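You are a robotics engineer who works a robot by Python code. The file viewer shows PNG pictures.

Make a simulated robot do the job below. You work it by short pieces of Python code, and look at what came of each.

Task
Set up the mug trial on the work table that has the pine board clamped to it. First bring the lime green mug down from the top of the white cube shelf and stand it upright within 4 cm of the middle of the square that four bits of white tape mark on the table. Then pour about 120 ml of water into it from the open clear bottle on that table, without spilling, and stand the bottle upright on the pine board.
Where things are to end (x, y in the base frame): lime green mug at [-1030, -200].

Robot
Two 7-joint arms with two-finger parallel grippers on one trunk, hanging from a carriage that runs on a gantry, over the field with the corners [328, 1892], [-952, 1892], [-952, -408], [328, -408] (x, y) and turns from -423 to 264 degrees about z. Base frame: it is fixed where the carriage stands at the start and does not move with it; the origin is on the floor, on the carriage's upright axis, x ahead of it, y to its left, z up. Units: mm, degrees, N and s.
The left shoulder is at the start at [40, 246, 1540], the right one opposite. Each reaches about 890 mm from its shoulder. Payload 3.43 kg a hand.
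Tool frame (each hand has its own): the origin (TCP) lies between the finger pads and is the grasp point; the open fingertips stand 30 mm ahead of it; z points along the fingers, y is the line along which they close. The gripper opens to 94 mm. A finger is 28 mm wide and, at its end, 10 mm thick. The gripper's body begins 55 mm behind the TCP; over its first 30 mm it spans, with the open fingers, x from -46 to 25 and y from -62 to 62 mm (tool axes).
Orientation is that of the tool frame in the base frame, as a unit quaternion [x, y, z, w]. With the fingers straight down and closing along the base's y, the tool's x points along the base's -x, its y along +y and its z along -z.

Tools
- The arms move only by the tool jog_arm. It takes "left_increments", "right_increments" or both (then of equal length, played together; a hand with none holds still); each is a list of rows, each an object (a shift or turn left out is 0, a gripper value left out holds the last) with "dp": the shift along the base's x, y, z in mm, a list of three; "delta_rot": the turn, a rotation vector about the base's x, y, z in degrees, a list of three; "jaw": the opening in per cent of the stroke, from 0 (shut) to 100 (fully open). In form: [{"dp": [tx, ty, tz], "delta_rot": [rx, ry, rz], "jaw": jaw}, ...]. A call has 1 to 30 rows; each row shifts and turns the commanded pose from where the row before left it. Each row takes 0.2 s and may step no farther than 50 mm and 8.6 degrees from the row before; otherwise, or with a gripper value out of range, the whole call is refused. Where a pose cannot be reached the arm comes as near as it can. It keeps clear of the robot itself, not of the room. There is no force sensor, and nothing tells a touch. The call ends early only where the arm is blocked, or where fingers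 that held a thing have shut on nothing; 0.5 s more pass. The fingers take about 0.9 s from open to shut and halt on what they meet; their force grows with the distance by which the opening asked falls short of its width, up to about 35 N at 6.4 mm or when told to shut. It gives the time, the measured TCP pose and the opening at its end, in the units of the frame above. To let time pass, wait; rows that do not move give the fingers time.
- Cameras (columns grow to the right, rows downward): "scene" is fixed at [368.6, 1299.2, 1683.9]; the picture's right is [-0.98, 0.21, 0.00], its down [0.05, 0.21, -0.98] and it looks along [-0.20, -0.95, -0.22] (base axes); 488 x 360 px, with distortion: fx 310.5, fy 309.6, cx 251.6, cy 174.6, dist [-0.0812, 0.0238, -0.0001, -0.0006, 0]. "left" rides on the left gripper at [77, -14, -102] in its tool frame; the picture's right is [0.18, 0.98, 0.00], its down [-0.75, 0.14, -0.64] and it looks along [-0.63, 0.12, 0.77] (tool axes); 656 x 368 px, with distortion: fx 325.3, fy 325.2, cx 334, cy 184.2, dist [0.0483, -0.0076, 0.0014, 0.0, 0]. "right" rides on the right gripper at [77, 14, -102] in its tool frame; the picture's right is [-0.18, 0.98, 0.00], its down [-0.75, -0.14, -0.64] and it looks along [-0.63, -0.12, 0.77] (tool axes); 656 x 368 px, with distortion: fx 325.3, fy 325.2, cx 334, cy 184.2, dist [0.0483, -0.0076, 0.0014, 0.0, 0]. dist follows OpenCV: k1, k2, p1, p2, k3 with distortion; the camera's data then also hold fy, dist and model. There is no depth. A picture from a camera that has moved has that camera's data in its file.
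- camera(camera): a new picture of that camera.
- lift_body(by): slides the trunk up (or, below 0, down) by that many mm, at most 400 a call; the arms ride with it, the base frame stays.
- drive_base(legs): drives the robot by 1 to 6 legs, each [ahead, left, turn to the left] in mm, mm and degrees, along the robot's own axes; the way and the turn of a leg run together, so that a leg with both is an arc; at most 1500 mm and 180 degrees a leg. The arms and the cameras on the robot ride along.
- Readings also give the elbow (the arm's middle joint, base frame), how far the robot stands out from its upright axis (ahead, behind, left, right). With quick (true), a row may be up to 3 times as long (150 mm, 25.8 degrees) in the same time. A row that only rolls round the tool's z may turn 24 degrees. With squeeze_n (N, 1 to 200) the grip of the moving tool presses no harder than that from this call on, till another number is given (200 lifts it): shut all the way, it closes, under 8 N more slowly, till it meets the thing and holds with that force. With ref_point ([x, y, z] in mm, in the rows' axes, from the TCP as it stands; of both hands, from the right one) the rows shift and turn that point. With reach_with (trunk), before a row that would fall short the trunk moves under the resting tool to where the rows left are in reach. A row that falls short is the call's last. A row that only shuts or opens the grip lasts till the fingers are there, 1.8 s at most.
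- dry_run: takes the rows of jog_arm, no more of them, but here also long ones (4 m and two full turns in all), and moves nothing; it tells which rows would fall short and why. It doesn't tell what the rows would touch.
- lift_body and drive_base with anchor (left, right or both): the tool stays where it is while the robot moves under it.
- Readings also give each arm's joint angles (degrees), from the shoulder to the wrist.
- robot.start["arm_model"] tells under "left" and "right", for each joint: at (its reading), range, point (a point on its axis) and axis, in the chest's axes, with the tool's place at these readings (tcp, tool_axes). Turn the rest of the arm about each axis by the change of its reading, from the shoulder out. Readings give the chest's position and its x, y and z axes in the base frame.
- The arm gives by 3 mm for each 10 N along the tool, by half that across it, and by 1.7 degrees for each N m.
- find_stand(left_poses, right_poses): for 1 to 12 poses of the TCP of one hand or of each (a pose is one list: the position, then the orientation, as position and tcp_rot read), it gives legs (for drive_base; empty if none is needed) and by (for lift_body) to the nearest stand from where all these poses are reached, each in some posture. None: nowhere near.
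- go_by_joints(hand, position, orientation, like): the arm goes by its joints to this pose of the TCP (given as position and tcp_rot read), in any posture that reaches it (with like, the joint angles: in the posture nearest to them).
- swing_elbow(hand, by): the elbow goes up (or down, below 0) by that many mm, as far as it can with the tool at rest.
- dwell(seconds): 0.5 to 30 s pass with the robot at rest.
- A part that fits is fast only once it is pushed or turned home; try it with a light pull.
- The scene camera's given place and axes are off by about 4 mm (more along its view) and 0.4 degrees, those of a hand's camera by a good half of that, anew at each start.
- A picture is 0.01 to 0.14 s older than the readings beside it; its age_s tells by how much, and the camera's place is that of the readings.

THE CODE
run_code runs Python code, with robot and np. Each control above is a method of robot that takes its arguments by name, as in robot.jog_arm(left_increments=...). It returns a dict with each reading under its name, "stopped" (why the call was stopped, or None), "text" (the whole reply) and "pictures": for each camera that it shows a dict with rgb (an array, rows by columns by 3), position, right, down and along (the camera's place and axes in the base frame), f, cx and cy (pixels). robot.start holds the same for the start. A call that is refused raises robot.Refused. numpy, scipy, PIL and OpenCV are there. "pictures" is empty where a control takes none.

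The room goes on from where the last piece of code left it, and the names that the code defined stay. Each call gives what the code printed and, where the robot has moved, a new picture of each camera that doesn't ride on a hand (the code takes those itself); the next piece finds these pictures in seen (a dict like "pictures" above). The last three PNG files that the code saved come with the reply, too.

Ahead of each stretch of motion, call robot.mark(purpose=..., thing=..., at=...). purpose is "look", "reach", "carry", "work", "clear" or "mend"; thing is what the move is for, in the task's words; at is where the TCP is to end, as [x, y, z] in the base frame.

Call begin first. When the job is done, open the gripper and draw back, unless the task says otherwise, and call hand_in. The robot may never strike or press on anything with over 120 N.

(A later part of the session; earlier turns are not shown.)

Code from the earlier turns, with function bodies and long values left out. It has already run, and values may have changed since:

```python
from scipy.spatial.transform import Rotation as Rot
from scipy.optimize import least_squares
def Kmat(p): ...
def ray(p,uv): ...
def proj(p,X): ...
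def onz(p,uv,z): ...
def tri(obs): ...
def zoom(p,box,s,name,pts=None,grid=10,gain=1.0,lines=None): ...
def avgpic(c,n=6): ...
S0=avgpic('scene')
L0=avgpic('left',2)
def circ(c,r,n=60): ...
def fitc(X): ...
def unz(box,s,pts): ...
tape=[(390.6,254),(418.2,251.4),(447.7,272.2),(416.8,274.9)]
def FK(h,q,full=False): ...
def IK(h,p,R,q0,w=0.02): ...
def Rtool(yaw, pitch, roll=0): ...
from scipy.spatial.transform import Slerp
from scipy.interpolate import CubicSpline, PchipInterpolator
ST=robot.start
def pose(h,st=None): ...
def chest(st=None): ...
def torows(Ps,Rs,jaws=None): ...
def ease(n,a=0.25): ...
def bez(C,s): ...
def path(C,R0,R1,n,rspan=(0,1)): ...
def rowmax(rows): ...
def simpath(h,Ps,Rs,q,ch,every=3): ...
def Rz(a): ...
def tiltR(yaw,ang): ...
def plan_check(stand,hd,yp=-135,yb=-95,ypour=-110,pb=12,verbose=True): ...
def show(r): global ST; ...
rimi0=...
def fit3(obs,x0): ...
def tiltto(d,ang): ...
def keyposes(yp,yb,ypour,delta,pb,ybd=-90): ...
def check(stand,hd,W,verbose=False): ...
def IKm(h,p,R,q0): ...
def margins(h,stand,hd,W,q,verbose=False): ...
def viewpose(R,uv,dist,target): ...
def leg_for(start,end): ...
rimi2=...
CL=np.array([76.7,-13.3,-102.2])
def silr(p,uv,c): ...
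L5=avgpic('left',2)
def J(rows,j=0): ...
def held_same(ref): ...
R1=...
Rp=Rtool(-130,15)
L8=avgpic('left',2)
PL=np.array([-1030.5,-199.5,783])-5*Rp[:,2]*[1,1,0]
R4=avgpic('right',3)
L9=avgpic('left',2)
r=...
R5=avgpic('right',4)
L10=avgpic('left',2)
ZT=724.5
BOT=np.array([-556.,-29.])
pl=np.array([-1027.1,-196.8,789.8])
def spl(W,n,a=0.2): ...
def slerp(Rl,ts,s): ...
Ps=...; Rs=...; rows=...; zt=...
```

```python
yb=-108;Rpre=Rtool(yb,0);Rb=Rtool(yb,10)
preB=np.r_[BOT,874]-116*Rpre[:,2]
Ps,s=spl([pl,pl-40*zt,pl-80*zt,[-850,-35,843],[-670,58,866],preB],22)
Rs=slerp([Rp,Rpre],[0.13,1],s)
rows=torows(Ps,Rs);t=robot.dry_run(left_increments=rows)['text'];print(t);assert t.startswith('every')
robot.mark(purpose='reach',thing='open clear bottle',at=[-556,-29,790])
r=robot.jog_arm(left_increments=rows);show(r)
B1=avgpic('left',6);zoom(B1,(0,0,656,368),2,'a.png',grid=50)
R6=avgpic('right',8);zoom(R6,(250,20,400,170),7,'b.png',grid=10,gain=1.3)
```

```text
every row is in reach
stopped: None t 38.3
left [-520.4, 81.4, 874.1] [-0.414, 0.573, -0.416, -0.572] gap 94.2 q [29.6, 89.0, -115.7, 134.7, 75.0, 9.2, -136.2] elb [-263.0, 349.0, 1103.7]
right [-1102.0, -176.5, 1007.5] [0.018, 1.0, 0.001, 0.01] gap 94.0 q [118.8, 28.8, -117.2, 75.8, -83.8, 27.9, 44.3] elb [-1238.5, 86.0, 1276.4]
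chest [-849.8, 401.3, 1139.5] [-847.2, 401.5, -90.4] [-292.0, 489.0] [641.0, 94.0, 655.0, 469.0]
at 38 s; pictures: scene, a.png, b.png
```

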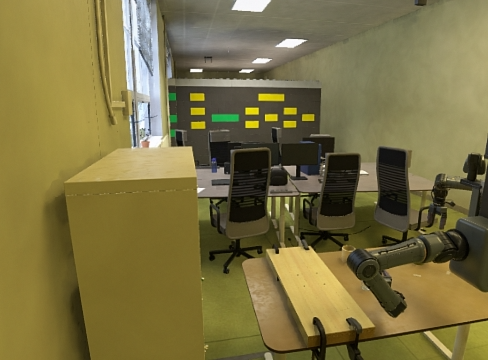

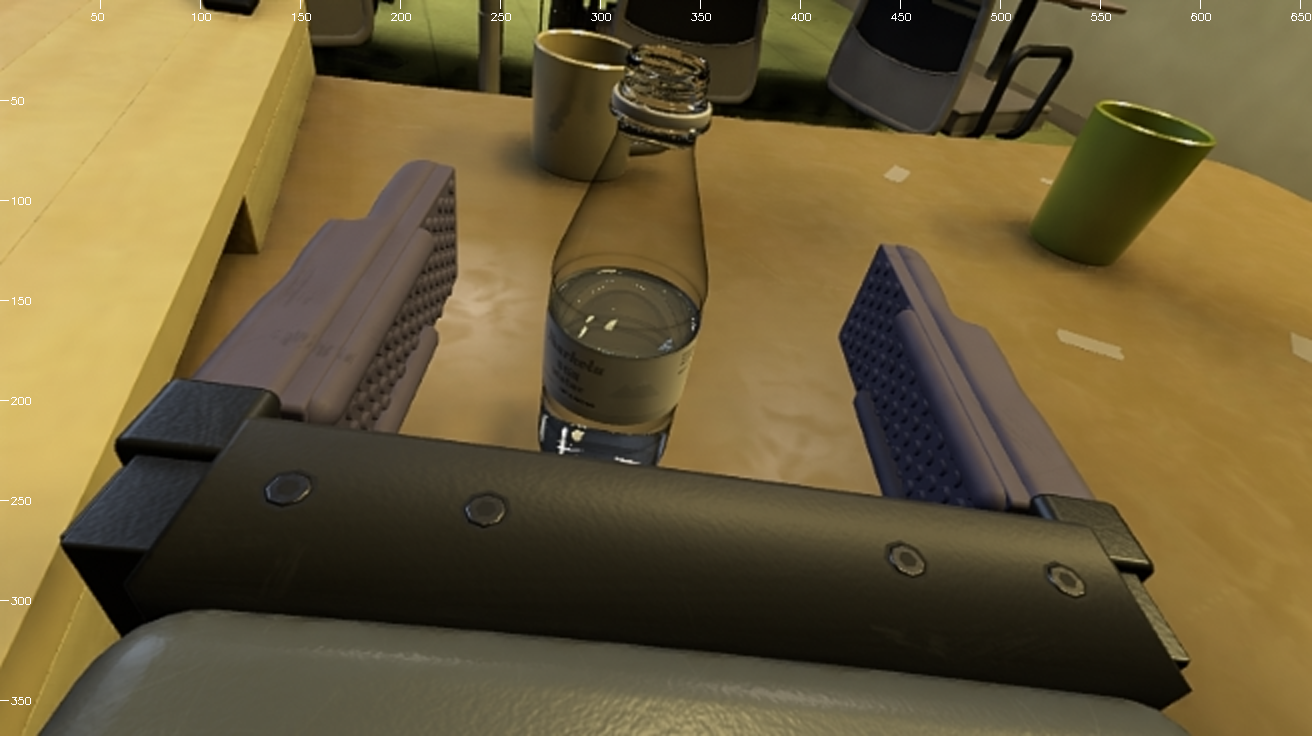

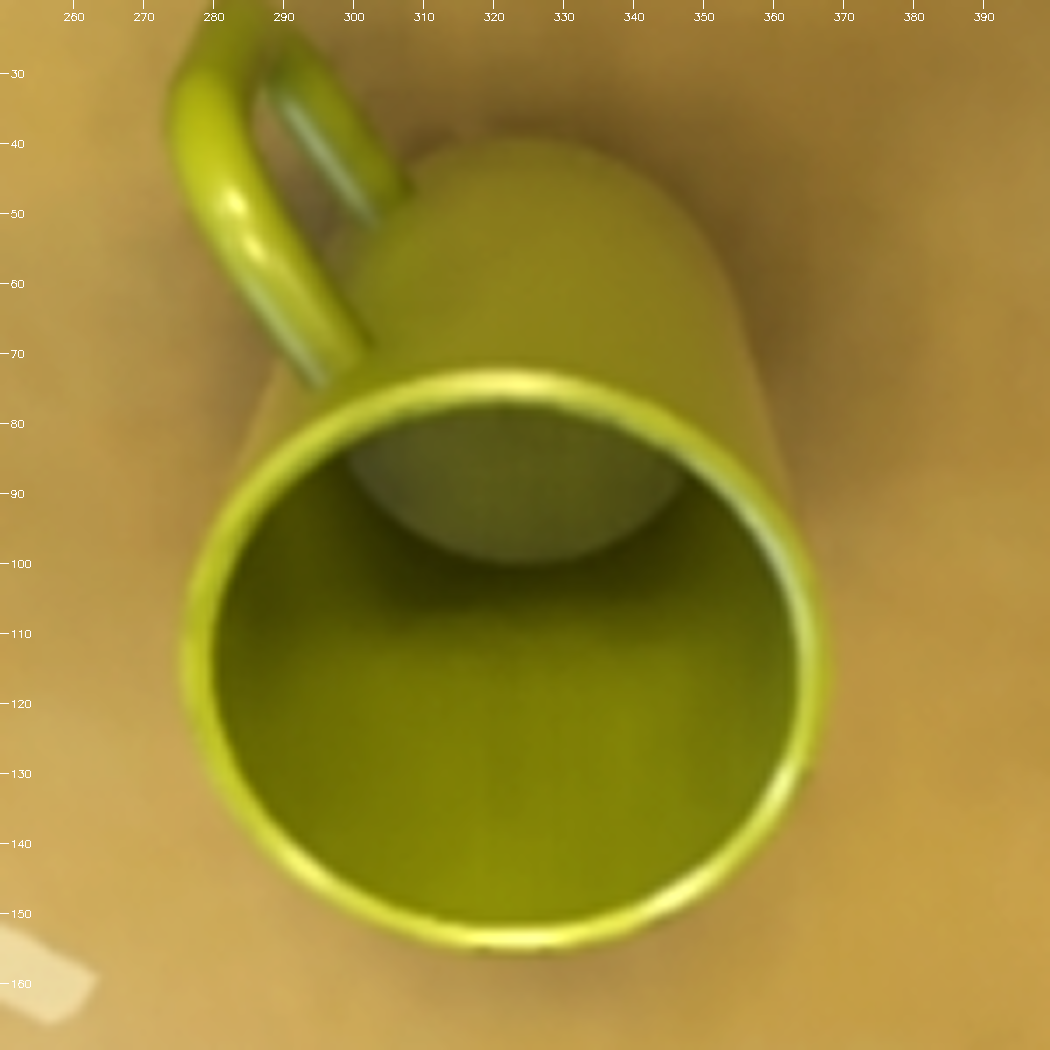

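```python
zoom(B1,(255,10,385,130),9,'a.png',gain=1.7)
zoom(B1,(250,115,380,245),9,'b.png',gain=1.7)
for uv in [(365.6,287)]: print(onz(S0,uv,716),onz(S0,uv,724.5))
print(onz(S0,tape,716)); print(onz(B1,[(448,86.5),(545,172)],724.5), onz(R1,(597.3,125.5),724.5))
print(tri([(R1,(597.3,125.5)),(B1,(545,172))]))
```

```text
[-553.51  -32.59  716.  ] [-545.41  -20.9   724.5 ]
[[ -934.93  -344.     716.  ]
 [-1145.92  -330.52   716.  ]
 [-1124.97   -49.09   716.  ]
 [ -919.59   -70.75   716.  ]]
[[-930.62 -340.12  724.5 ]
 [-914.07  -68.39  724.5 ]] [-925.58  -63.95  724.5 ]
(array([-920.64,  -70.19,  719.8 ]), [array([0.48, 1.69]), array([0.44, 1.56])])
at 38 s; pictures: a.png, b.png
```

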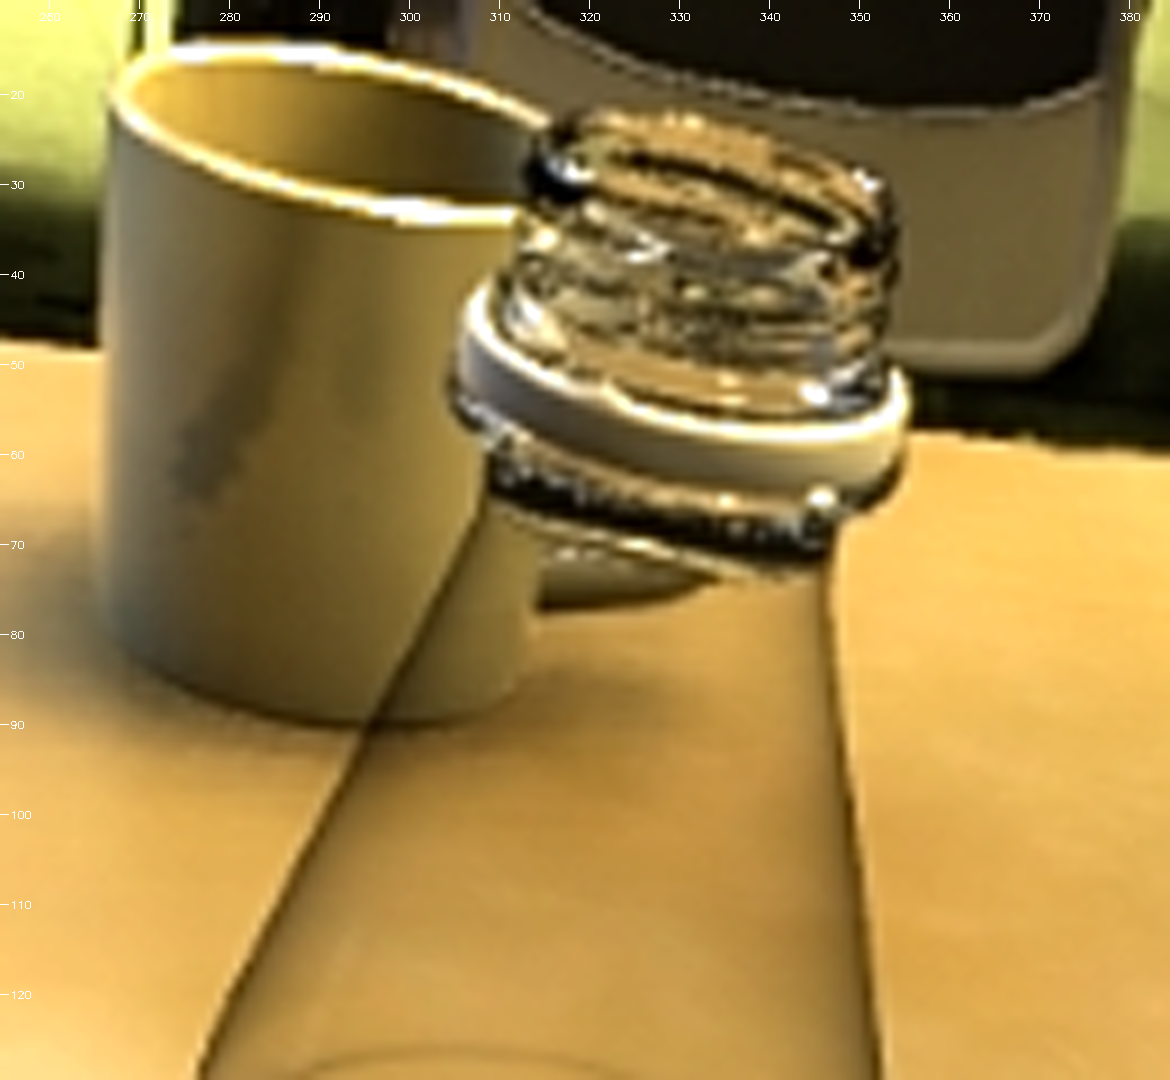

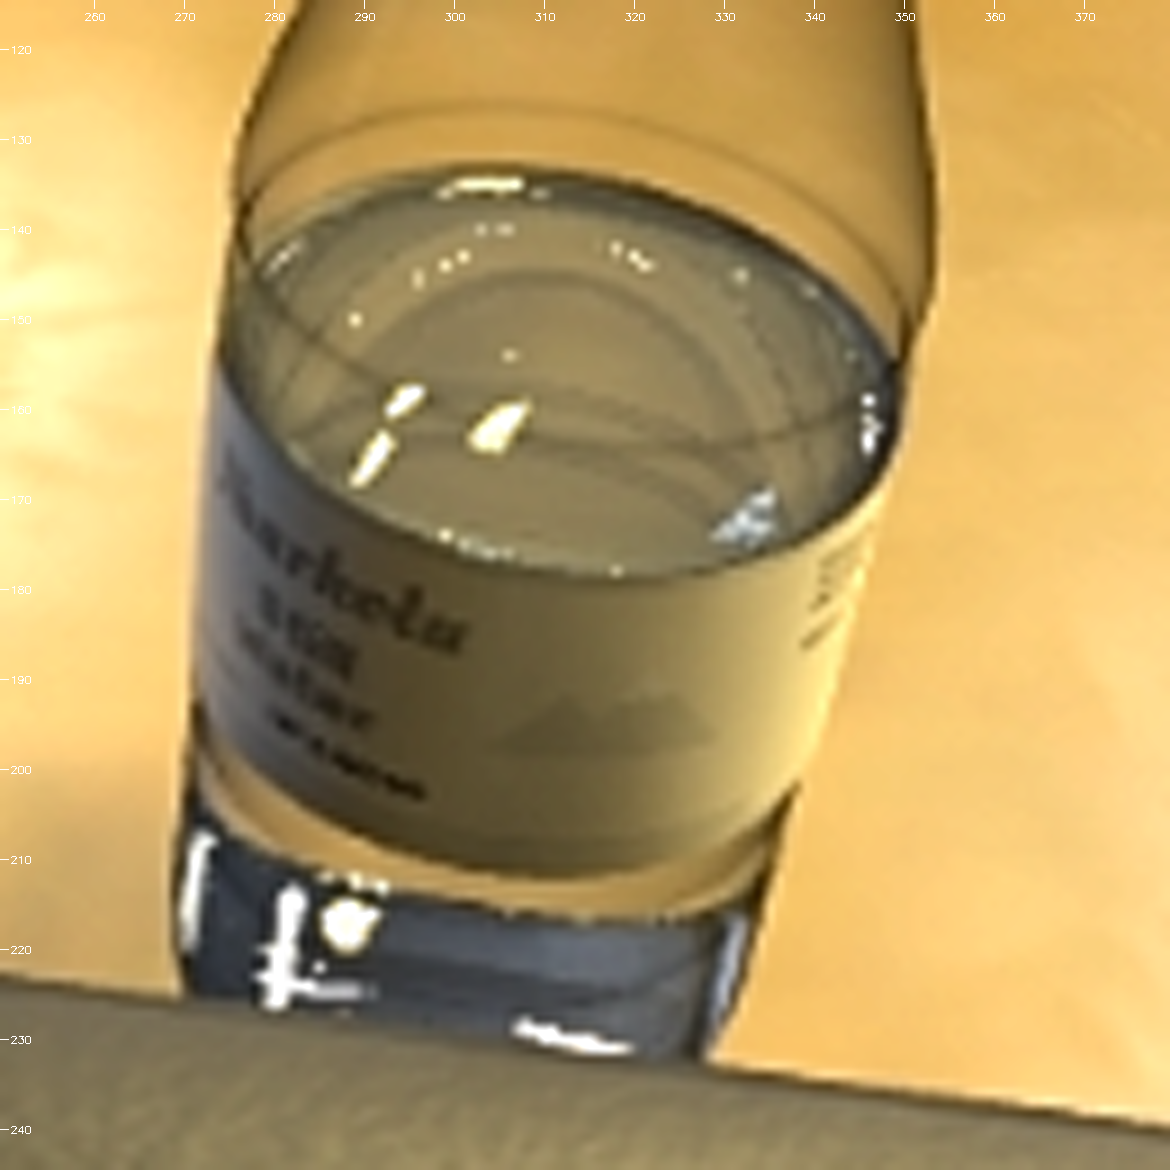

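```python
la=unz((255,10),9,[(525,170),(512,250),(487,470),(480,510),(425,610),(365,730),(300,850),(235,985),(197,1075)])
ra=unz((255,10),9,[(897,235),(893,330),(835,540),(830,600),(840,720),(855,850),(872,980),(883,1075)])
lb=unz((250,115),9,[(236,150),(232,220),(218,350),(205,520),(193,690),(178,800),(170,900),(175,970)])
rb=unz((250,115),9,[(936,200),(932,290),(905,400),(868,560),(812,750),(772,870),(745,980),(712,1045)])
for y in [-20,-30,-40]:
    def f(x):
        a=silr(B1,np.r_[la,lb],np.array([x[0],y]));b=silr(B1,np.r_[ra,rb],np.array([x[0],y]))
        return np.interp(a[:,0],b[::-1,0],b[::-1,1])-a[:,1]
    x=least_squares(f,[-550]).x[0];c=np.array([x,y]);print(c)
    a=np.r_[silr(B1,np.r_[la,lb],c),silr(B1,np.r_[ra,rb],c)];a=a[np.argsort(a[:,0])];a[:,0]-=ZT;print(a.T.round(1))
def ringfit(p,uv,c):
    s=least_squares(lambda x:np.linalg.norm(onz(p,uv,x[0])[:,:2]-c,axis=1)-x[1],[800,25]);return s.x[0]-ZT,s.x[1],np.std(s.fun)
c=np.array([-549.,-30])
wat=unz((250,115),9,[(250,255),(320,200),(400,173),(520,165),(640,185),(760,230),(850,295),(895,360),(880,460),(620,572),(480,550),(445,535)])
labt=unz((250,115),9,[(222,365),(270,445),(360,515),(480,562),(620,578),(750,563),(850,515),(898,440)])
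labb=unz((250,115),9,[(200,700),(260,785),(380,848),(550,880),(690,858),(790,790)])
groove=unz((250,115),9,[(240,215),(330,135),(500,105),(700,140),(850,230),(910,320),(840,420),(680,447),(400,372),(290,310)])
for u in (wat,labt,labb,groove): print(ringfit(B1,u,c))
print('mouth',silr(B1,unz((255,10),9,[(715,185),(715,175)]),c))
zoom(B1,(500,35,620,145),9,'a.png',gain=1.3)
zoom(B1,(262,160,312,210),18,'b.png',gain=2.5,grid=0)
```

```text
[-549.03  -20.  ]
[[  1.    2.2  11.3  12.8  25.   28.5  39.3  44.8  59.7  68.2  78.2  85.6
   91.3  96.8  97.9  99.8 105.  108.1 110.8 118.5 120.1 128.5 130.3 138.
  140.  146.5 147.7 150.6 150.7 165.2 165.3 170.2 171.1]
 [ 28.4  27.1  29.5  28.7  29.5  28.5  29.   29.2  29.2  29.7  29.2  29.2
   28.9  29.   29.1  28.7  27.4  26.4  25.4  22.8  22.4  19.2  18.6  15.9
   15.2  13.4  12.3  12.2  12.8  12.4  13.7  12.2  12.6]]
[-552.8  -30. ]
[[-10.5  -9.3   0.3   1.9  14.8  18.4  29.7  35.6  51.1  60.1  70.6  78.5
   84.4  90.2  91.4  93.4  98.8 102.1 104.9 113.  114.7 123.5 125.4 133.5
  135.6 142.4 143.7 146.7 146.9 162.1 162.2 167.4 168.4]
 [ 29.9  28.5  31.   30.1  31.   29.9  30.5  30.7  30.7  31.2  30.7  30.7
   30.4  30.5  30.6  30.2  28.9  27.7  26.7  23.9  23.6  20.2  19.5  16.7
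   16.   14.   12.9  12.8  13.5  13.   14.4  12.9  13.3]]
[-556.56  -40.  ]
[[-22.  -20.7 -10.7  -9.    4.5   8.3  20.2  26.3  42.6  52.   63.1  71.3
   77.5  83.6  84.8  86.9  92.6  96.1  99.1 107.5 109.3 118.5 120.5 129.
  131.2 138.4 139.8 142.9 143.  159.  159.1 164.6 165.6]
 [ 31.4  29.9  32.5  31.6  32.6  31.4  32.   32.2  32.1  32.7  32.2  32.2
   31.9  32.   32.   31.7  30.3  29.1  28.   25.1  24.7  21.2  20.5  17.6
   16.8  14.7  13.5  13.4  14.1  13.7  15.1  13.5  13.9]]
(np.float64(75.06341529251984), np.float64(30.911571467725175), np.float64(2.47056030788052))
(np.float64(76.2210533879188), np.float64(32.54893448255144), np.float64(2.3443848130102216))
(np.float64(41.07447179032067), np.float64(32.60318534826598), np.float64(2.0281451650954034))
(np.float64(84.73409200437777), np.float64(27.40902575617867), np.float64(3.211346702909841))
mouth [[893.69   3.77]
 [894.31   3.65]]
at 38 s; pictures: a.png, b.png
```

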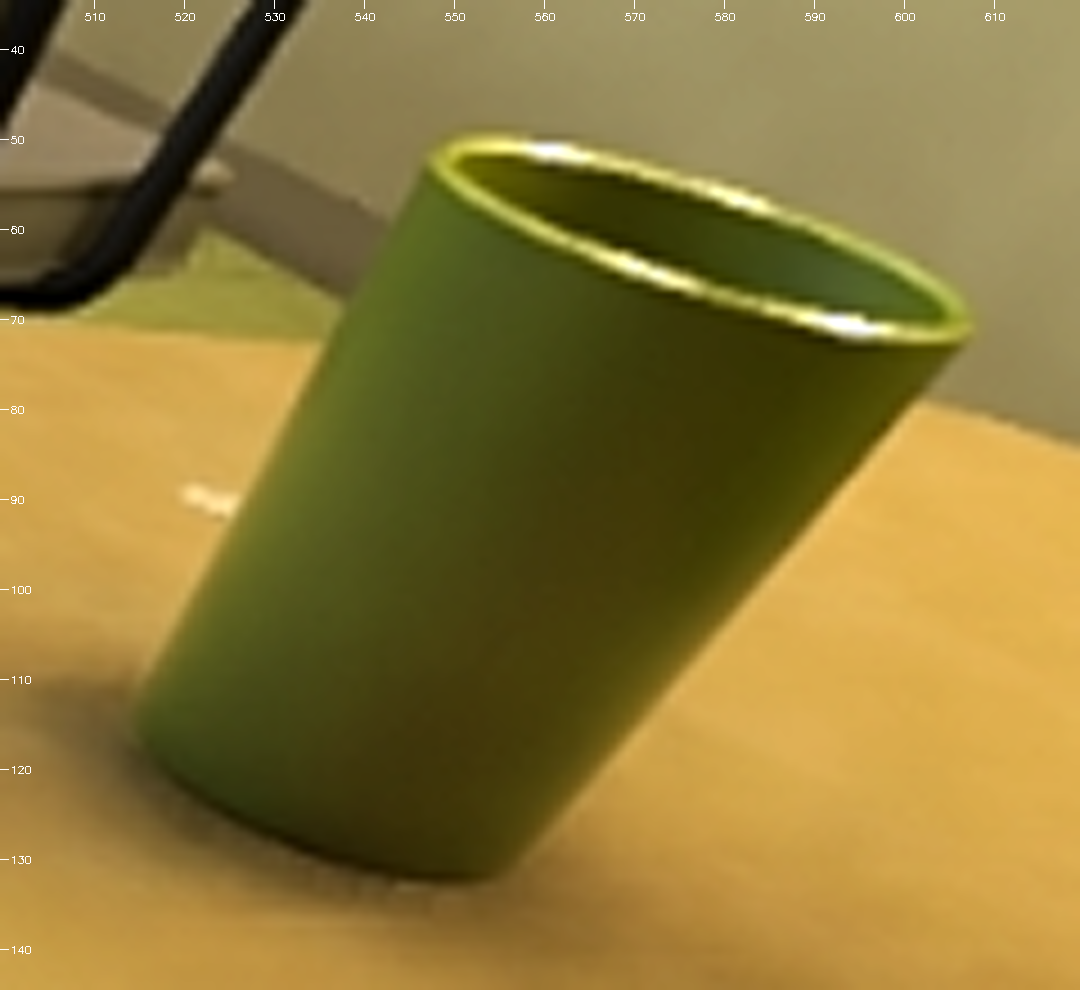

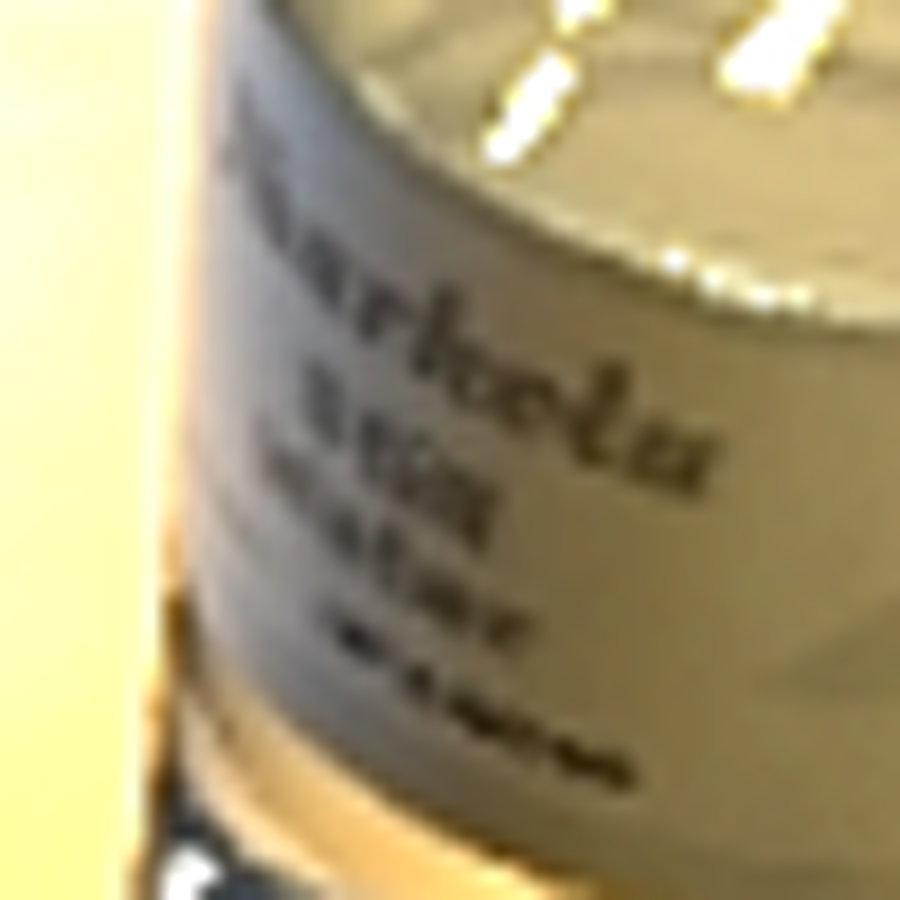

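```python
BOT=np.array([-548.7,-19.]);GB=np.r_[BOT,789.5]
Ps,Rs=path([preB,GB-45*Rb[:,2]+[0,0,8],GB],Rpre,Rb,9)
rows=torows(Ps,Rs);t=robot.dry_run(left_increments=rows)['text'];print(t);assert t.startswith('every')
robot.mark(purpose='reach',thing='open clear bottle',at=[float(x) for x in GB])
r=robot.jog_arm(left_increments=rows+[{'jaw':0},{'jaw':0}],squeeze_n=16);show(r)
B2=avgpic('left',6);zoom(B2,(0,0,656,368),2,'a.png',grid=50,gain=1.3,lines=[proj(B2,circ([*BOT,ZT+h],29)) for h in (50,83)])
```

```text
every row is in reach
stopped: None t 42.9
left [-547.9, -19.2, 788.8] [-0.45, 0.62, -0.377, -0.521] gap 61.0 q [40.7, 75.3, -111.4, 119.9, 59.3, -10.0, -127.8] elb [-284.1, 290.5, 1043.7]
right [-1101.9, -176.7, 1007.5] [0.018, 1.0, 0.001, 0.01] gap 94.0 q [118.8, 28.8, -117.2, 75.8, -83.8, 27.9, 44.3] elb [-1238.5, 86.0, 1276.4]
chest [-849.8, 401.1, 1139.3] [-847.2, 401.4, -90.4] [-292.0, 489.0] [641.0, 94.0, 641.0, 469.0]
at 43 s; pictures: scene, a.png
```

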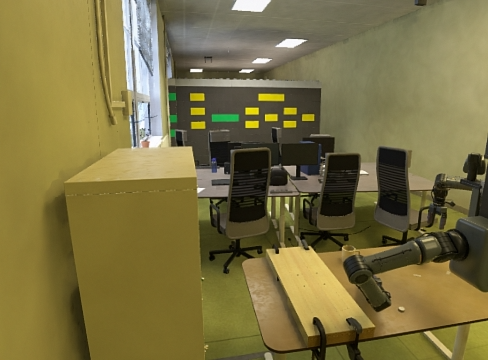

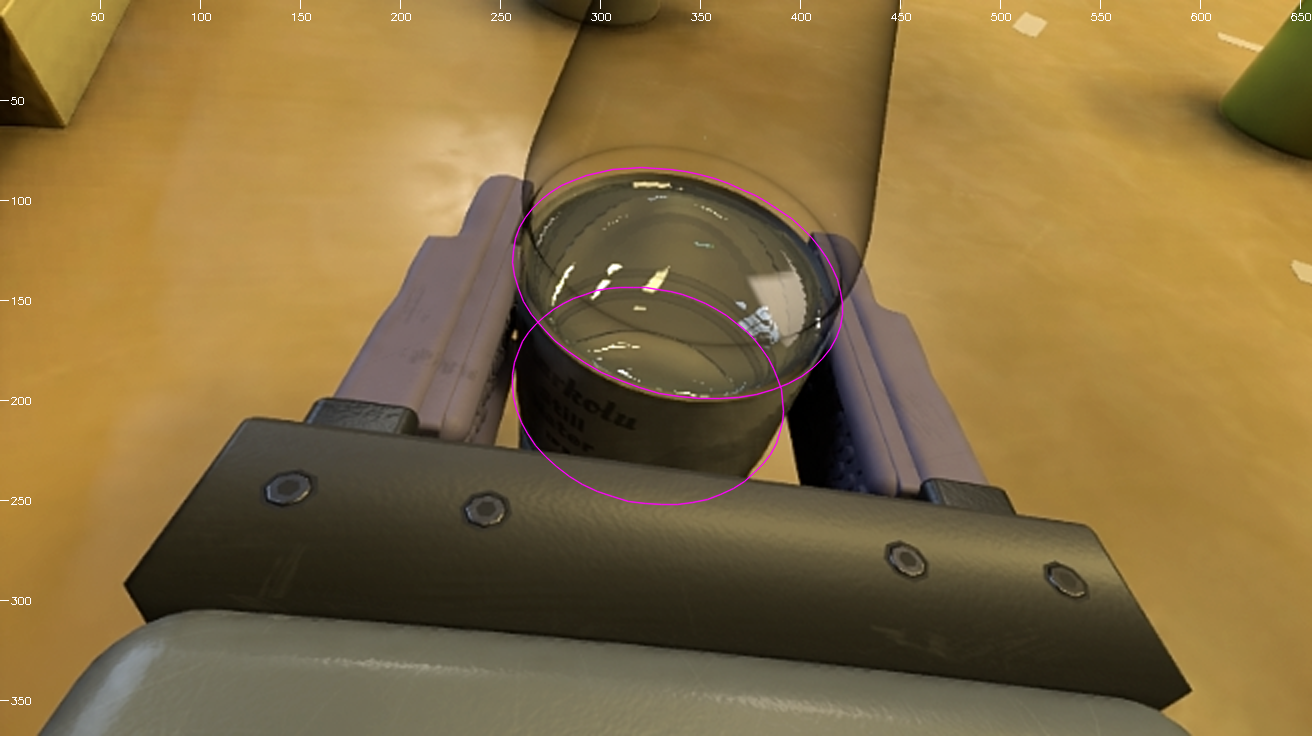

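```python
robot.mark(purpose='carry',thing='open clear bottle',at=[-1050,-120,800])
r=robot.jog_arm(left_increments=J([{'dp':[0,0,d]} for d in (3,8,12,12,7,3)]));show(r)
B3=avgpic('left',6);zoom(B3,(0,0,656,368),2,'a.png',grid=50,gain=1.3,lines=[proj(B2,circ([*BOT,ZT+h],29)) for h in (83,)])
zoom(B2,(240,40,460,240),5,'b.png',grid=20,gain=2.2)
```

```text
stopped: None t 44.4
left [-548.9, -17.9, 834.3] [-0.449, 0.62, -0.376, -0.521] gap 60.9 q [43.1, 81.6, -109.2, 127.7, 54.7, -11.9, -128.7] elb [-274.8, 310.0, 1073.6]
right [-1101.9, -176.4, 1007.4] [0.018, 1.0, 0.001, 0.01] gap 94.0 q [118.8, 28.8, -117.2, 75.8, -83.8, 27.9, 44.3] elb [-1238.5, 86.0, 1276.4]
chest [-849.8, 401.4, 1139.3] [-847.2, 401.5, -90.4] [-292.0, 489.0] [641.0, 94.0, 650.0, 469.0]
at 44 s; pictures: scene, a.png, b.png
```

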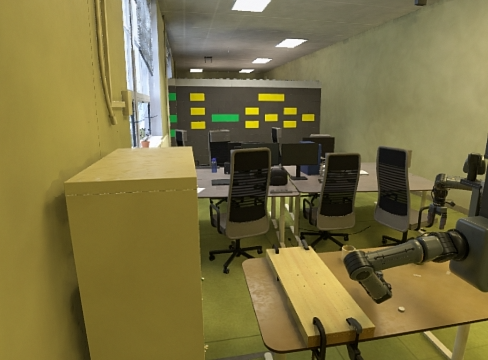

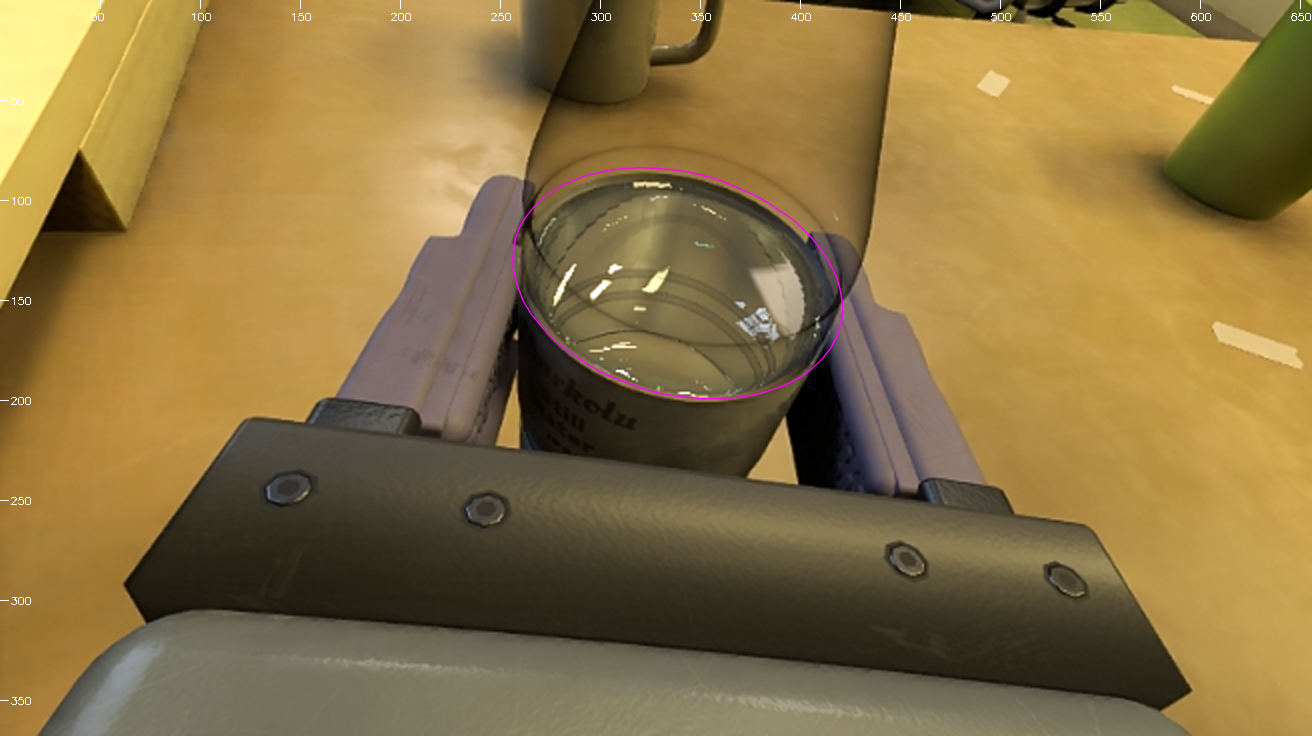

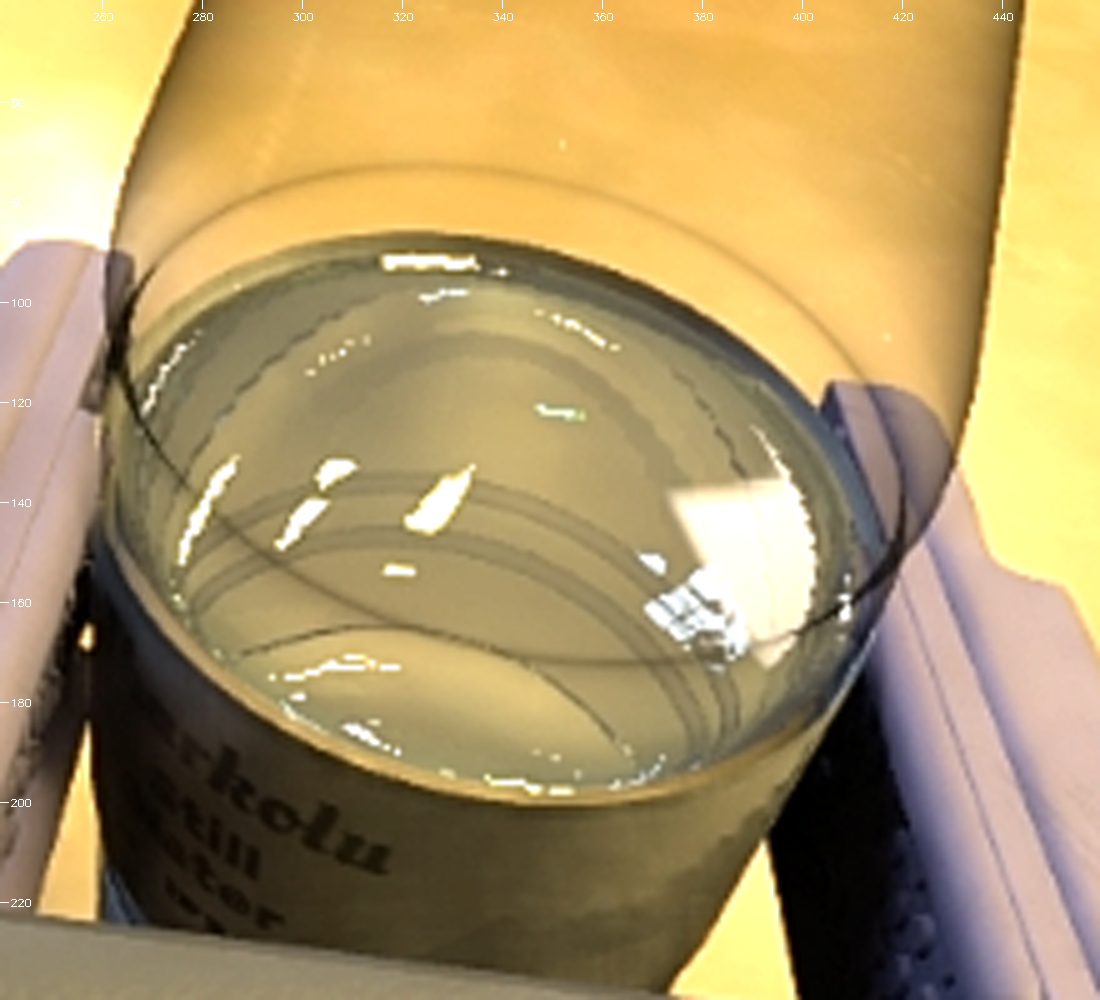

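```python
groove2=unz((240,40),5,[(122,330),(170,245),(280,183),(420,165),(560,185),(700,240),(810,320),(885,420),(903,520),(850,600),(750,648),(620,664),(480,645),(330,592),(200,500),(135,415)])
labt2=unz((240,40),5,[(105,535),(160,630),(260,715),(400,780),(560,807),(700,790),(800,738),(150,322),(260,255),(420,231),(560,252),(700,310),(810,395),(880,510)])
print(fit3([(B1,groove),(B2,groove2)],[-549,-19,815,28]))
print(fit3([(B1,labt),(B2,labt2)],[-549,-19,805,29]))
BC=fit3([(B1,groove),(B2,groove2)],[-549,-19,815,28])[0][:2]
a=np.r_[silr(B1,np.r_[la,lb],BC),silr(B1,np.r_[ra,rb],BC)];a=a[np.argsort(a[:,0])];a[:,0]-=ZT;print(a.T.round(1))
for u in (wat,labt,labb,groove): print(ringfit(B1,u,BC))
print('mouth',silr(B1,unz((255,10),9,[(715,185),(715,175)]),BC)-[ZT,0])
# mug interior in the right camera's own frame
rimiR=unz((250,20),7,[(510,402),(620,425),(720,490),(780,575),(798,660),(775,770),(700,865),(610,913),(515,927),(400,908),(300,848),(235,760),(212,660),(235,565),(300,480),(400,422)])
floorR=unz((250,20),7,[(350,475),(390,520),(450,552),(520,565),(590,555),(650,522),(685,485)])
for z in [825,830,835]: print(z,fitc(onz(R6,rimiR,z)))
s=least_squares(lambda x:np.linalg.norm(onz(R6,rimiR,x[2])[:,:2]-x[:2],axis=1)-39.6,[-1030,-200,830]);MR=s.x;print('rim',MR)
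s=least_squares(lambda x:np.linalg.norm(onz(R6,floorR,x[0])[:,:2]-MR[:2],axis=1)-x[1],[730,34]);print('floor depth,r',MR[2]-s.x[0],s.x[1],np.std(s.fun))
fl0=unz((190,20),7,[(442,400),(470,460),(520,515),(580,542),(640,548),(700,535),(730,520)])
s=least_squares(lambda x:np.linalg.norm(onz(L0,fl0,x[0])[:,:2]-fitc(onz(L0,rimi0,1581))[0],axis=1)-x[1],[1480,34]);print('floor depth,r',1581-s.x[0],s.x[1],np.std(s.fun))
print('board',tri([(B1,(122,98.5)),(B3,(39.5,75))]),tri([(B1,(129,126.5)),(B3,(63,115)),(B2,(32.5,63.5))]))
print('mug left frame',fit3([(L9,rimi2*0+proj(L5,circ([489.8,-77.5,1581],39.7,13)))],[-1030,-200,835,39.7])[0], fitc(onz(L9,proj(L5,circ([489.8,-77.5,1581],39.7,13)),835.4)))
```

```text
(array([-548.6 ,  -19.16,  815.1 ,   25.67]), np.float64(1.2685824882171148))
(array([-549.85,  -21.55,  804.02,   29.62]), np.float64(0.21687724463819139))
[[  2.    3.2  12.2  13.8  25.9  29.4  40.1  45.7  60.4  68.9  78.8  86.3
   91.9  97.4  98.5 100.4 105.5 108.6 111.3 119.  120.6 128.9 130.7 138.4
  140.3 146.8 148.1 150.9 151.  165.5 165.6 170.5 171.4]
 [ 28.2  27.1  29.3  28.6  29.3  28.4  28.7  29.2  28.9  29.6  29.   29.2
   28.7  29.   28.8  28.5  27.4  26.1  25.4  22.8  22.2  19.2  18.4  16.
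   15.1  13.4  12.1  12.   12.9  12.2  13.7  12.1  12.7]]
(np.float64(82.3539013799766), np.float64(29.079733558219715), np.float64(0.3729580229777637))
(np.float64(81.4405471049198), np.float64(29.322040021036194), np.float64(0.15530781854473108))
(np.float64(48.02280423700677), np.float64(29.75075364728196), np.float64(0.24512810447520167))
(np.float64(91.27222939924923), np.float64(26.097717109729313), np.float64(1.4550631376036796))
mouth [[171.85   0.31]
 [172.44   0.2 ]]
825 (array([-1026.43,  -203.11]), np.float64(40.59626155005426), np.float64(0.2155422315502038))
830 (array([-1029.15,  -202.3 ]), np.float64(39.8767248334539), np.float64(0.2117219155000282))
835 (array([-1031.87,  -201.49]), np.float64(39.15718811686463), np.float64(0.20790159944988212))
rim [-1030.2   -201.99   831.93]
floor depth,r 105.25354365175554 34.794349267572784 0.35168441100173004
floor depth,r 102.88305221642781 32.26812341394848 0.3148758978297576
board (array([-394.03, -194.78,  756.56]), [array([0.02, 0.03]), array([-0.04,  0.01])]) (array([-394.35, -194.39,  721.82]), [array([0.62, 0.74]), array([-0.56, -0.83]), array([-0.62, -0.21])])
mug left frame [-965.1 -142.7  891.     0. ] (array([-1031.01,  -199.7 ]), np.float64(39.67340714709549), np.float64(0.15129212050414279))
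at 44 s; pictures: none, as the robot has not moved
```

```python
BC=np.array([-549.8,-21.4]);ZB=722.5
a=np.r_[silr(B1,np.r_[la,lb],BC),silr(B1,np.r_[ra,rb],BC)];a=a[np.argsort(a[:,0])];a[:,0]-=ZB;print(a.T.round(1))
print('water',ringfit(B1,wat,BC)[0]+ZT-ZB)
HB=173.5
hz=np.array([0.5,3,8,100,106,112,120,130,140,148,151,HB]);rz_=np.array([25,27.5,28.9,28.8,27.3,25.2,22.5,18.8,15.2,12.2,10.9,10.9])
hs=np.arange(0.75,HB,0.5);rs=np.interp(hs,hz,rz_)
def vol_below(th,head=0):
    t=np.radians(th)  # level through the lower lip, raised by head
    lev=HB*np.cos(t)-rs[-1]*np.sin(t)+head
    u=np.clip((lev-hs*np.cos(t))/np.sin(t)/rs,-1,1)
    return (rs**2*(np.arccos(-u)+u*np.sqrt(1-u*u))).sum()*0.5/1000
def vol_up(h): return (np.pi*rs[hs<h]**2).sum()*0.5/1000
print('V0',vol_up(82.5),'cap',vol_up(HB))
for th in range(66,96,2): print(th,round(vol_below(th)),round(vol_below(th,2)),round(vol_below(th,5)))
def mugvol(h): r1=34.3+(39.6-34.3)*h/104.5;return np.pi*h/3*(34.3**2+34.3*r1+r1**2)/1000
print([(h,round(mugvol(h))) for h in (20,25,28,30,31,32,35)])
# bottle in the tool frame
pB=B2['position']-Rb@CL;print(pB,GB)
mouth_t=Rb.T@(np.r_[BC,ZB+HB]-GB);axis_t=Rb.T@[0,0,1];print(mouth_t)
MC=np.array([-1030.8,-200.5]);ZR=834.5
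def pourpose(th,ypour,delta,back,up):
    d=ypour+delta;m=tiltto(d,90)@[0,0,1];T=tiltto(d,th);R=T@Rtool(ypour,10)
    lip=np.r_[MC,ZR+up]-back*m
    return lip-T@(11*m)-R@mouth_t,R
def bottle_pts(p,R):
    ax=R@axis_t;e1=R[:,1];e2=np.cross(ax,e1);top=p+R@mouth_t;out=[]
    for h in np.arange(0,HB+.1,3):
        r=np.interp(h,[0,100,148,152,153,160,161,HB],[30,30,13,13,16.5,16.5,14,13])
        for a in np.linspace(0,2*np.pi,24,endpoint=False): out.append(top-(HB-h)*ax+r*(np.cos(a)*e1+np.sin(a)*e2))
    return np.array(out)
def boxpts(x,y,z): return np.array([[a,b,c] for a in np.linspace(*x,7) for b in np.linspace(*y,9) for c in np.linspace(*z,7)])
HAND=np.r_[boxpts((-46,25),(-62,62),(-85,-55)),boxpts((-40,35),(-55,55),(-190,-85)),boxpts((-14,14),(-50,50),(-55,30))]
CAMB=boxpts((35,105),(-38,10),(-135,-85))
def mugdist(X):
    dr=np.maximum(np.linalg.norm(X[:,:2]-MC,axis=1)-44.5,0);dz=np.maximum(X[:,2]-ZR,0);return np.hypot(dr,dz).min()
for ypour,delta in [(-150,75)]:
  for th,back,up in [(30,45,55),(45,30,42),(60,18,30),(65,15,26),(70,14,23),(75,14,20),(80,14,18),(85,14,16),(90,14,15)]:
    p,R=pourpose(th,ypour,delta,back,up);b=bottle_pts(p,R);H=HAND@R.T+p;C=CAMB@R.T+p
    print(th,p,'bottle-mug %.0f table %.0f | hand-mug %.0f table %.0f | cam %.0f'%(mugdist(b),b[:,2].min()-ZT,mugdist(H),H[:,2].min()-ZT,mugdist(C)),'top',max(H[:,2].max(),C[:,2].max(),b[:,2].max()).round())
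```

```text
[[  1.3   2.5  11.7  13.2  25.6  28.9  39.9  45.4  60.4  69.   79.1  86.5
   92.3  97.8  99.  100.9 106.1 109.3 111.9 119.7 121.3 129.7 131.6 139.3
  141.3 147.9 149.1 152.  152.1 166.8 166.9 171.8 172.7]
 [ 28.9  27.1  29.9  28.6  30.   28.5  29.4  29.2  29.6  29.7  29.7  29.2
   29.4  29.   29.5  29.2  27.4  26.8  25.4  22.7  22.8  19.1  18.9  15.8
   15.6  13.2  12.6  12.5  12.7  12.7  13.6  12.6  12.5]]
water 82.6245004345061
V0 212.84250124904315 cap 337.5524971344342
66 318 323 329
68 312 318 326
70 305 312 321
72 295 304 315
74 283 293 306
76 267 279 295
78 246 260 279
80 221 236 258
82 193 209 233
84 165 181 205
86 137 153 177
88 109 125 149
90 82 97 120
92 57 71 93
94 35 47 68
[(20, 76), (25, 96), (28, 108), (30, 116), (31, 120), (32, 124), (35, 136)]
[-548.24  -18.84  788.52] [-548.7  -19.   789.5]
[105.34   0.3  -15.91]
30 [-1056.26   -95.4    802.96] bottle-mug 17 table 5 | hand-mug 12 table 26 | cam 60 top 932.0
45 [-1057.62   -90.33   809.24] bottle-mug 12 table 16 | hand-mug 24 table 28 | cam 51 top 928.0
60 [-1058.28   -87.85   821.11] bottle-mug 6 table 37 | hand-mug 35 table 39 | cam 42 top 941.0
65 [-1058.39   -87.45   825.81] bottle-mug 5 table 45 | hand-mug 39 table 43 | cam 39 top 945.0
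70 [-1058.81   -85.87   831.77] bottle-mug 5 table 56 | hand-mug 45 table 49 | cam 37 top 949.0
75 [-1059.29   -84.09   837.93] bottle-mug 6 table 67 | hand-mug 50 table 55 | cam 35 top 952.0
80 [-1059.56   -83.08   845.22] bottle-mug 7 table 79 | hand-mug 55 table 63 | cam 33 top 955.0
85 [-1059.62   -82.86   852.56] bottle-mug 9 table 92 | hand-mug 59 table 71 | cam 32 top 958.0
90 [-1059.46   -83.43   860.88] bottle-mug 10 table 106 | hand-mug 61 table 80 | cam 32 top 964.0
at 44 s; pictures: none, as the robot has not moved
```

```python
YP,DL=-150,75
def upf(th): return np.interp(th,[40,60,68,75,80,85,90,100],[58,41,35,29,25,22,20,20])
def backf(th): return np.interp(th,[40,60,68,100],[40,20,15,15])
def PP(th): return pourpose(th,YP,DL,backf(th),upf(th))
pc=GB+[0,0,45]
p68,R68=PP(68)
n=26
Ps,s=spl([pc,[-700,-85,840],[-880,-85,848],[-1000,-78,850],p68],n,0.25)
sm=lambda u:(lambda v:v*v*(3-2*v))(np.clip(u,0,1))
tt=np.linspace(0,1,n+1)
ths=68*sm((tt-0.38)/0.62);yaws=-108+(YP+108)*sm(tt/0.85)
Rs=[tiltto(y+DL,t)@Rtool(y,10) for y,t in zip(yaws,ths)]
RT=np.array([[-1102+a,-176.5+b,z] for a in(-14,14) for b in(-57,-47,47,57) for z in (977,1000)])
from scipy.spatial.distance import cdist
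for p,R,th in list(zip(Ps,Rs,ths))[12:]:
    b=bottle_pts(p,R);H=np.r_[HAND,CAMB]@R.T+p
    print('%.0f'%th,p.round(),'bottle-mug %.0f table %.0f | hand-mug %.0f table %.0f | right tips %.0f'%(mugdist(b),b[:,2].min()-ZT,mugdist(H),H[:,2].min()-ZT,cdist(np.r_[b,H],RT).min()))
rowsC=J(torows(Ps,Rs));print(rowmax(rowsC))
W=[PP(t) for t in (68,82,96,60)]
print(robot.dry_run(left_increments=rowsC+torows([w[0] for w in W],[w[1] for w in W]))['text'])
q=simpath('left',list(Ps)+[w[0] for w in W],Rs+[w[1] for w in W],ST['left_joint angles'],chest(),3)
```

```text
3 [-769.  -92.  843.] bottle-mug 205 table 49 | hand-mug 191 table 80 | right tips 290
7 [-796.  -92.  844.] bottle-mug 181 table 49 | hand-mug 170 table 79 | right tips 266
11 [-824.  -91.  845.] bottle-mug 157 table 49 | hand-mug 152 table 77 | right tips 242
16 [-851.  -88.  846.] bottle-mug 136 table 49 | hand-mug 135 table 75 | right tips 218
22 [-878.  -85.  848.] bottle-mug 115 table 50 | hand-mug 116 table 74 | right tips 195
28 [-905.  -82.  850.] bottle-mug 96 table 52 | hand-mug 95 table 73 | right tips 173
34 [-932.  -79.  851.] bottle-mug 79 table 54 | hand-mug 74 table 72 | right tips 152
41 [-959.  -78.  852.] bottle-mug 62 table 57 | hand-mug 55 table 72 | right tips 133
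47 [-986.  -77.  851.] bottle-mug 47 table 59 | hand-mug 41 table 70 | right tips 117
52 [-1008.   -79.   849.] bottle-mug 36 table 60 | hand-mug 34 table 68 | right tips 106
58 [-1027.   -81.   846.] bottle-mug 28 table 60 | hand-mug 34 table 65 | right tips 100
62 [-1041.   -83.   844.] bottle-mug 21 table 61 | hand-mug 37 table 62 | right tips 99
65 [-1051.   -84.   842.] bottle-mug 17 table 62 | hand-mug 41 table 59 | right tips 97
67 [-1057.   -85.   841.] bottle-mug 14 table 62 | hand-mug 43 table 58 | right tips 93
68 [-1059.   -86.   840.] bottle-mug 13 table 62 | hand-mug 43 table 57 | right tips 92
(np.float64(27.463236250874385), np.float64(6.574075418372158))
every row is in reach
0 [-549.  -19.  834.] q [  43.   82. -109.  128.   55.  -12. -129.] e0.0 elb [-274.  310. 1075.] w5 [-455.  228.  871.]
3 [-565.  -28.  835.] q [  45.   80. -108.  127.   52.  -13. -129.] e0.0 elb [-276.  301. 1069.] w5 [-462.  215.  871.]
6 [-616.  -54.  837.] q [  48.   74. -106.  125.   45.  -15. -128.] e0.0 elb [-288.  271. 1050.] w5 [-488.  177.  871.]
9 [-691.  -83.  840.] q [  52.   64. -104.  122.   37.  -17. -126.] e0.0 elb [-312.  224. 1027.] w5 [-531.  127.  873.]
12 [-769.  -92.  843.] q [  56.   55. -103.  118.   29.  -17. -121.] e0.0 elb [-344.  180. 1012.] w5 [-579.   89.  880.]
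15 [-851.  -88.  846.] q [  60.   46. -100.  115.   16.  -17. -104.] e0.0 elb [-382.  139. 1005.] w5 [-631.   52.  899.]
18 [-932.  -79.  851.] q [ 62.  36. -96. 109.   3. -13. -81.] e0.0 elb [-433.  100.  999.] w5 [-694.   17.  920.]
21 [-1008.   -79.   849.] q [ 62.  24. -92.  98.  -6.  -7. -63.] e0.0 elb [-497.   74.  987.] w5 [-760.  -15.  928.]
24 [-1051.   -84.   842.] q [ 61.  17. -89.  89. -10.  -2. -52.] e0.0 elb [-540.   68.  976.] w5 [-800.  -33.  922.]
27 [-1059.   -86.   840.] q [ 60.  15. -88.  87. -11.  -0. -50.] e0.0 elb [-548.   68.  973.] w5 [-808.  -37.  921.]
30 [-1059.   -86.   832.] q [ 61.  15. -91.  87.  -8.  -3. -57.] e0.0 elb [-549.   67.  975.] w5 [-810.  -29.  913.]
at 44 s; pictures: scene
```

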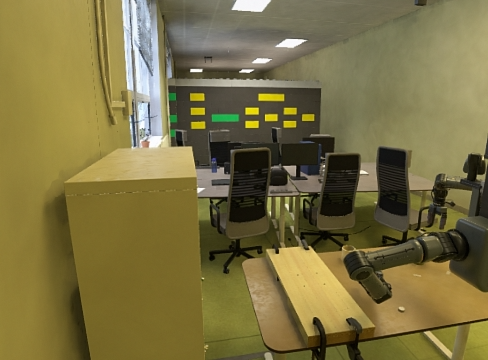

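```python
robot.mark(purpose='carry',thing='open clear bottle',at=[float(x) for x in p68])
r=robot.jog_arm(left_increments=rowsC);show(r)
def tilt_now():
    p,R=pose('left');return np.degrees(np.arccos((R@axis_t)[2]))
def levelring(h): return circ([MR[0],MR[1],MR[2]-105+h],34.6+5*h/105)
def look(n=4,rings=True):
    global RA,LA
    RA=avgpic('right',n);LA=avgpic('left',2)
    p,R=pose('left');ax=R@axis_t;e1=R[:,1];e2=np.cross(ax,e1);a=np.linspace(0,2*np.pi,30)[:,None]
    mo=p+R@mouth_t+12.7*(np.cos(a)*e1+np.sin(a)*e2)
    zoom(RA,(230,0,520,200),4,'b.png',grid=20,gain=1.3,lines=[proj(RA,mo)])
    zoom(RA,(270,65,380,165),10,'c.png',grid=10,gain=1.8)
    zoom(LA,(0,0,656,368),2,'a.png',grid=50,gain=1.3,lines=[proj(B2,circ([*BOT,ZT+83],29))])
    print('tilt',tilt_now())
look()
for h in (0,10,20,25,31,35): print(h,round(mugvol(h)),proj(R6,levelring(h))[:,1].max())
```

```text
stopped: None t 50.0
left [-1057.6, -85.3, 837.9] [-0.523, 0.613, 0.291, -0.516] gap 60.9 q [59.9, 15.1, -88.3, 86.7, -11.1, -0.2, -50.0] elb [-548.4, 67.6, 972.6]
right [-1101.6, -176.4, 1007.4] [0.018, 1.0, 0.001, 0.01] gap 94.0 q [118.8, 28.8, -117.2, 75.8, -83.8, 28.0, 44.3] elb [-1238.5, 86.0, 1276.4]
chest [-849.6, 401.3, 1139.1] [-847.2, 401.5, -90.4] [-292.0, 489.0] [641.0, 94.0, 369.0, 469.0]
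tilt 67.97783948859733
0 0 100.4096231937874
10 38 104.50859079131675
20 76 108.75351937907985
25 96 110.93323627923465
31 120 113.60124990210352
35 136 115.41254939616992
at 50 s; pictures: scene, b.png, c.png, a.png
```

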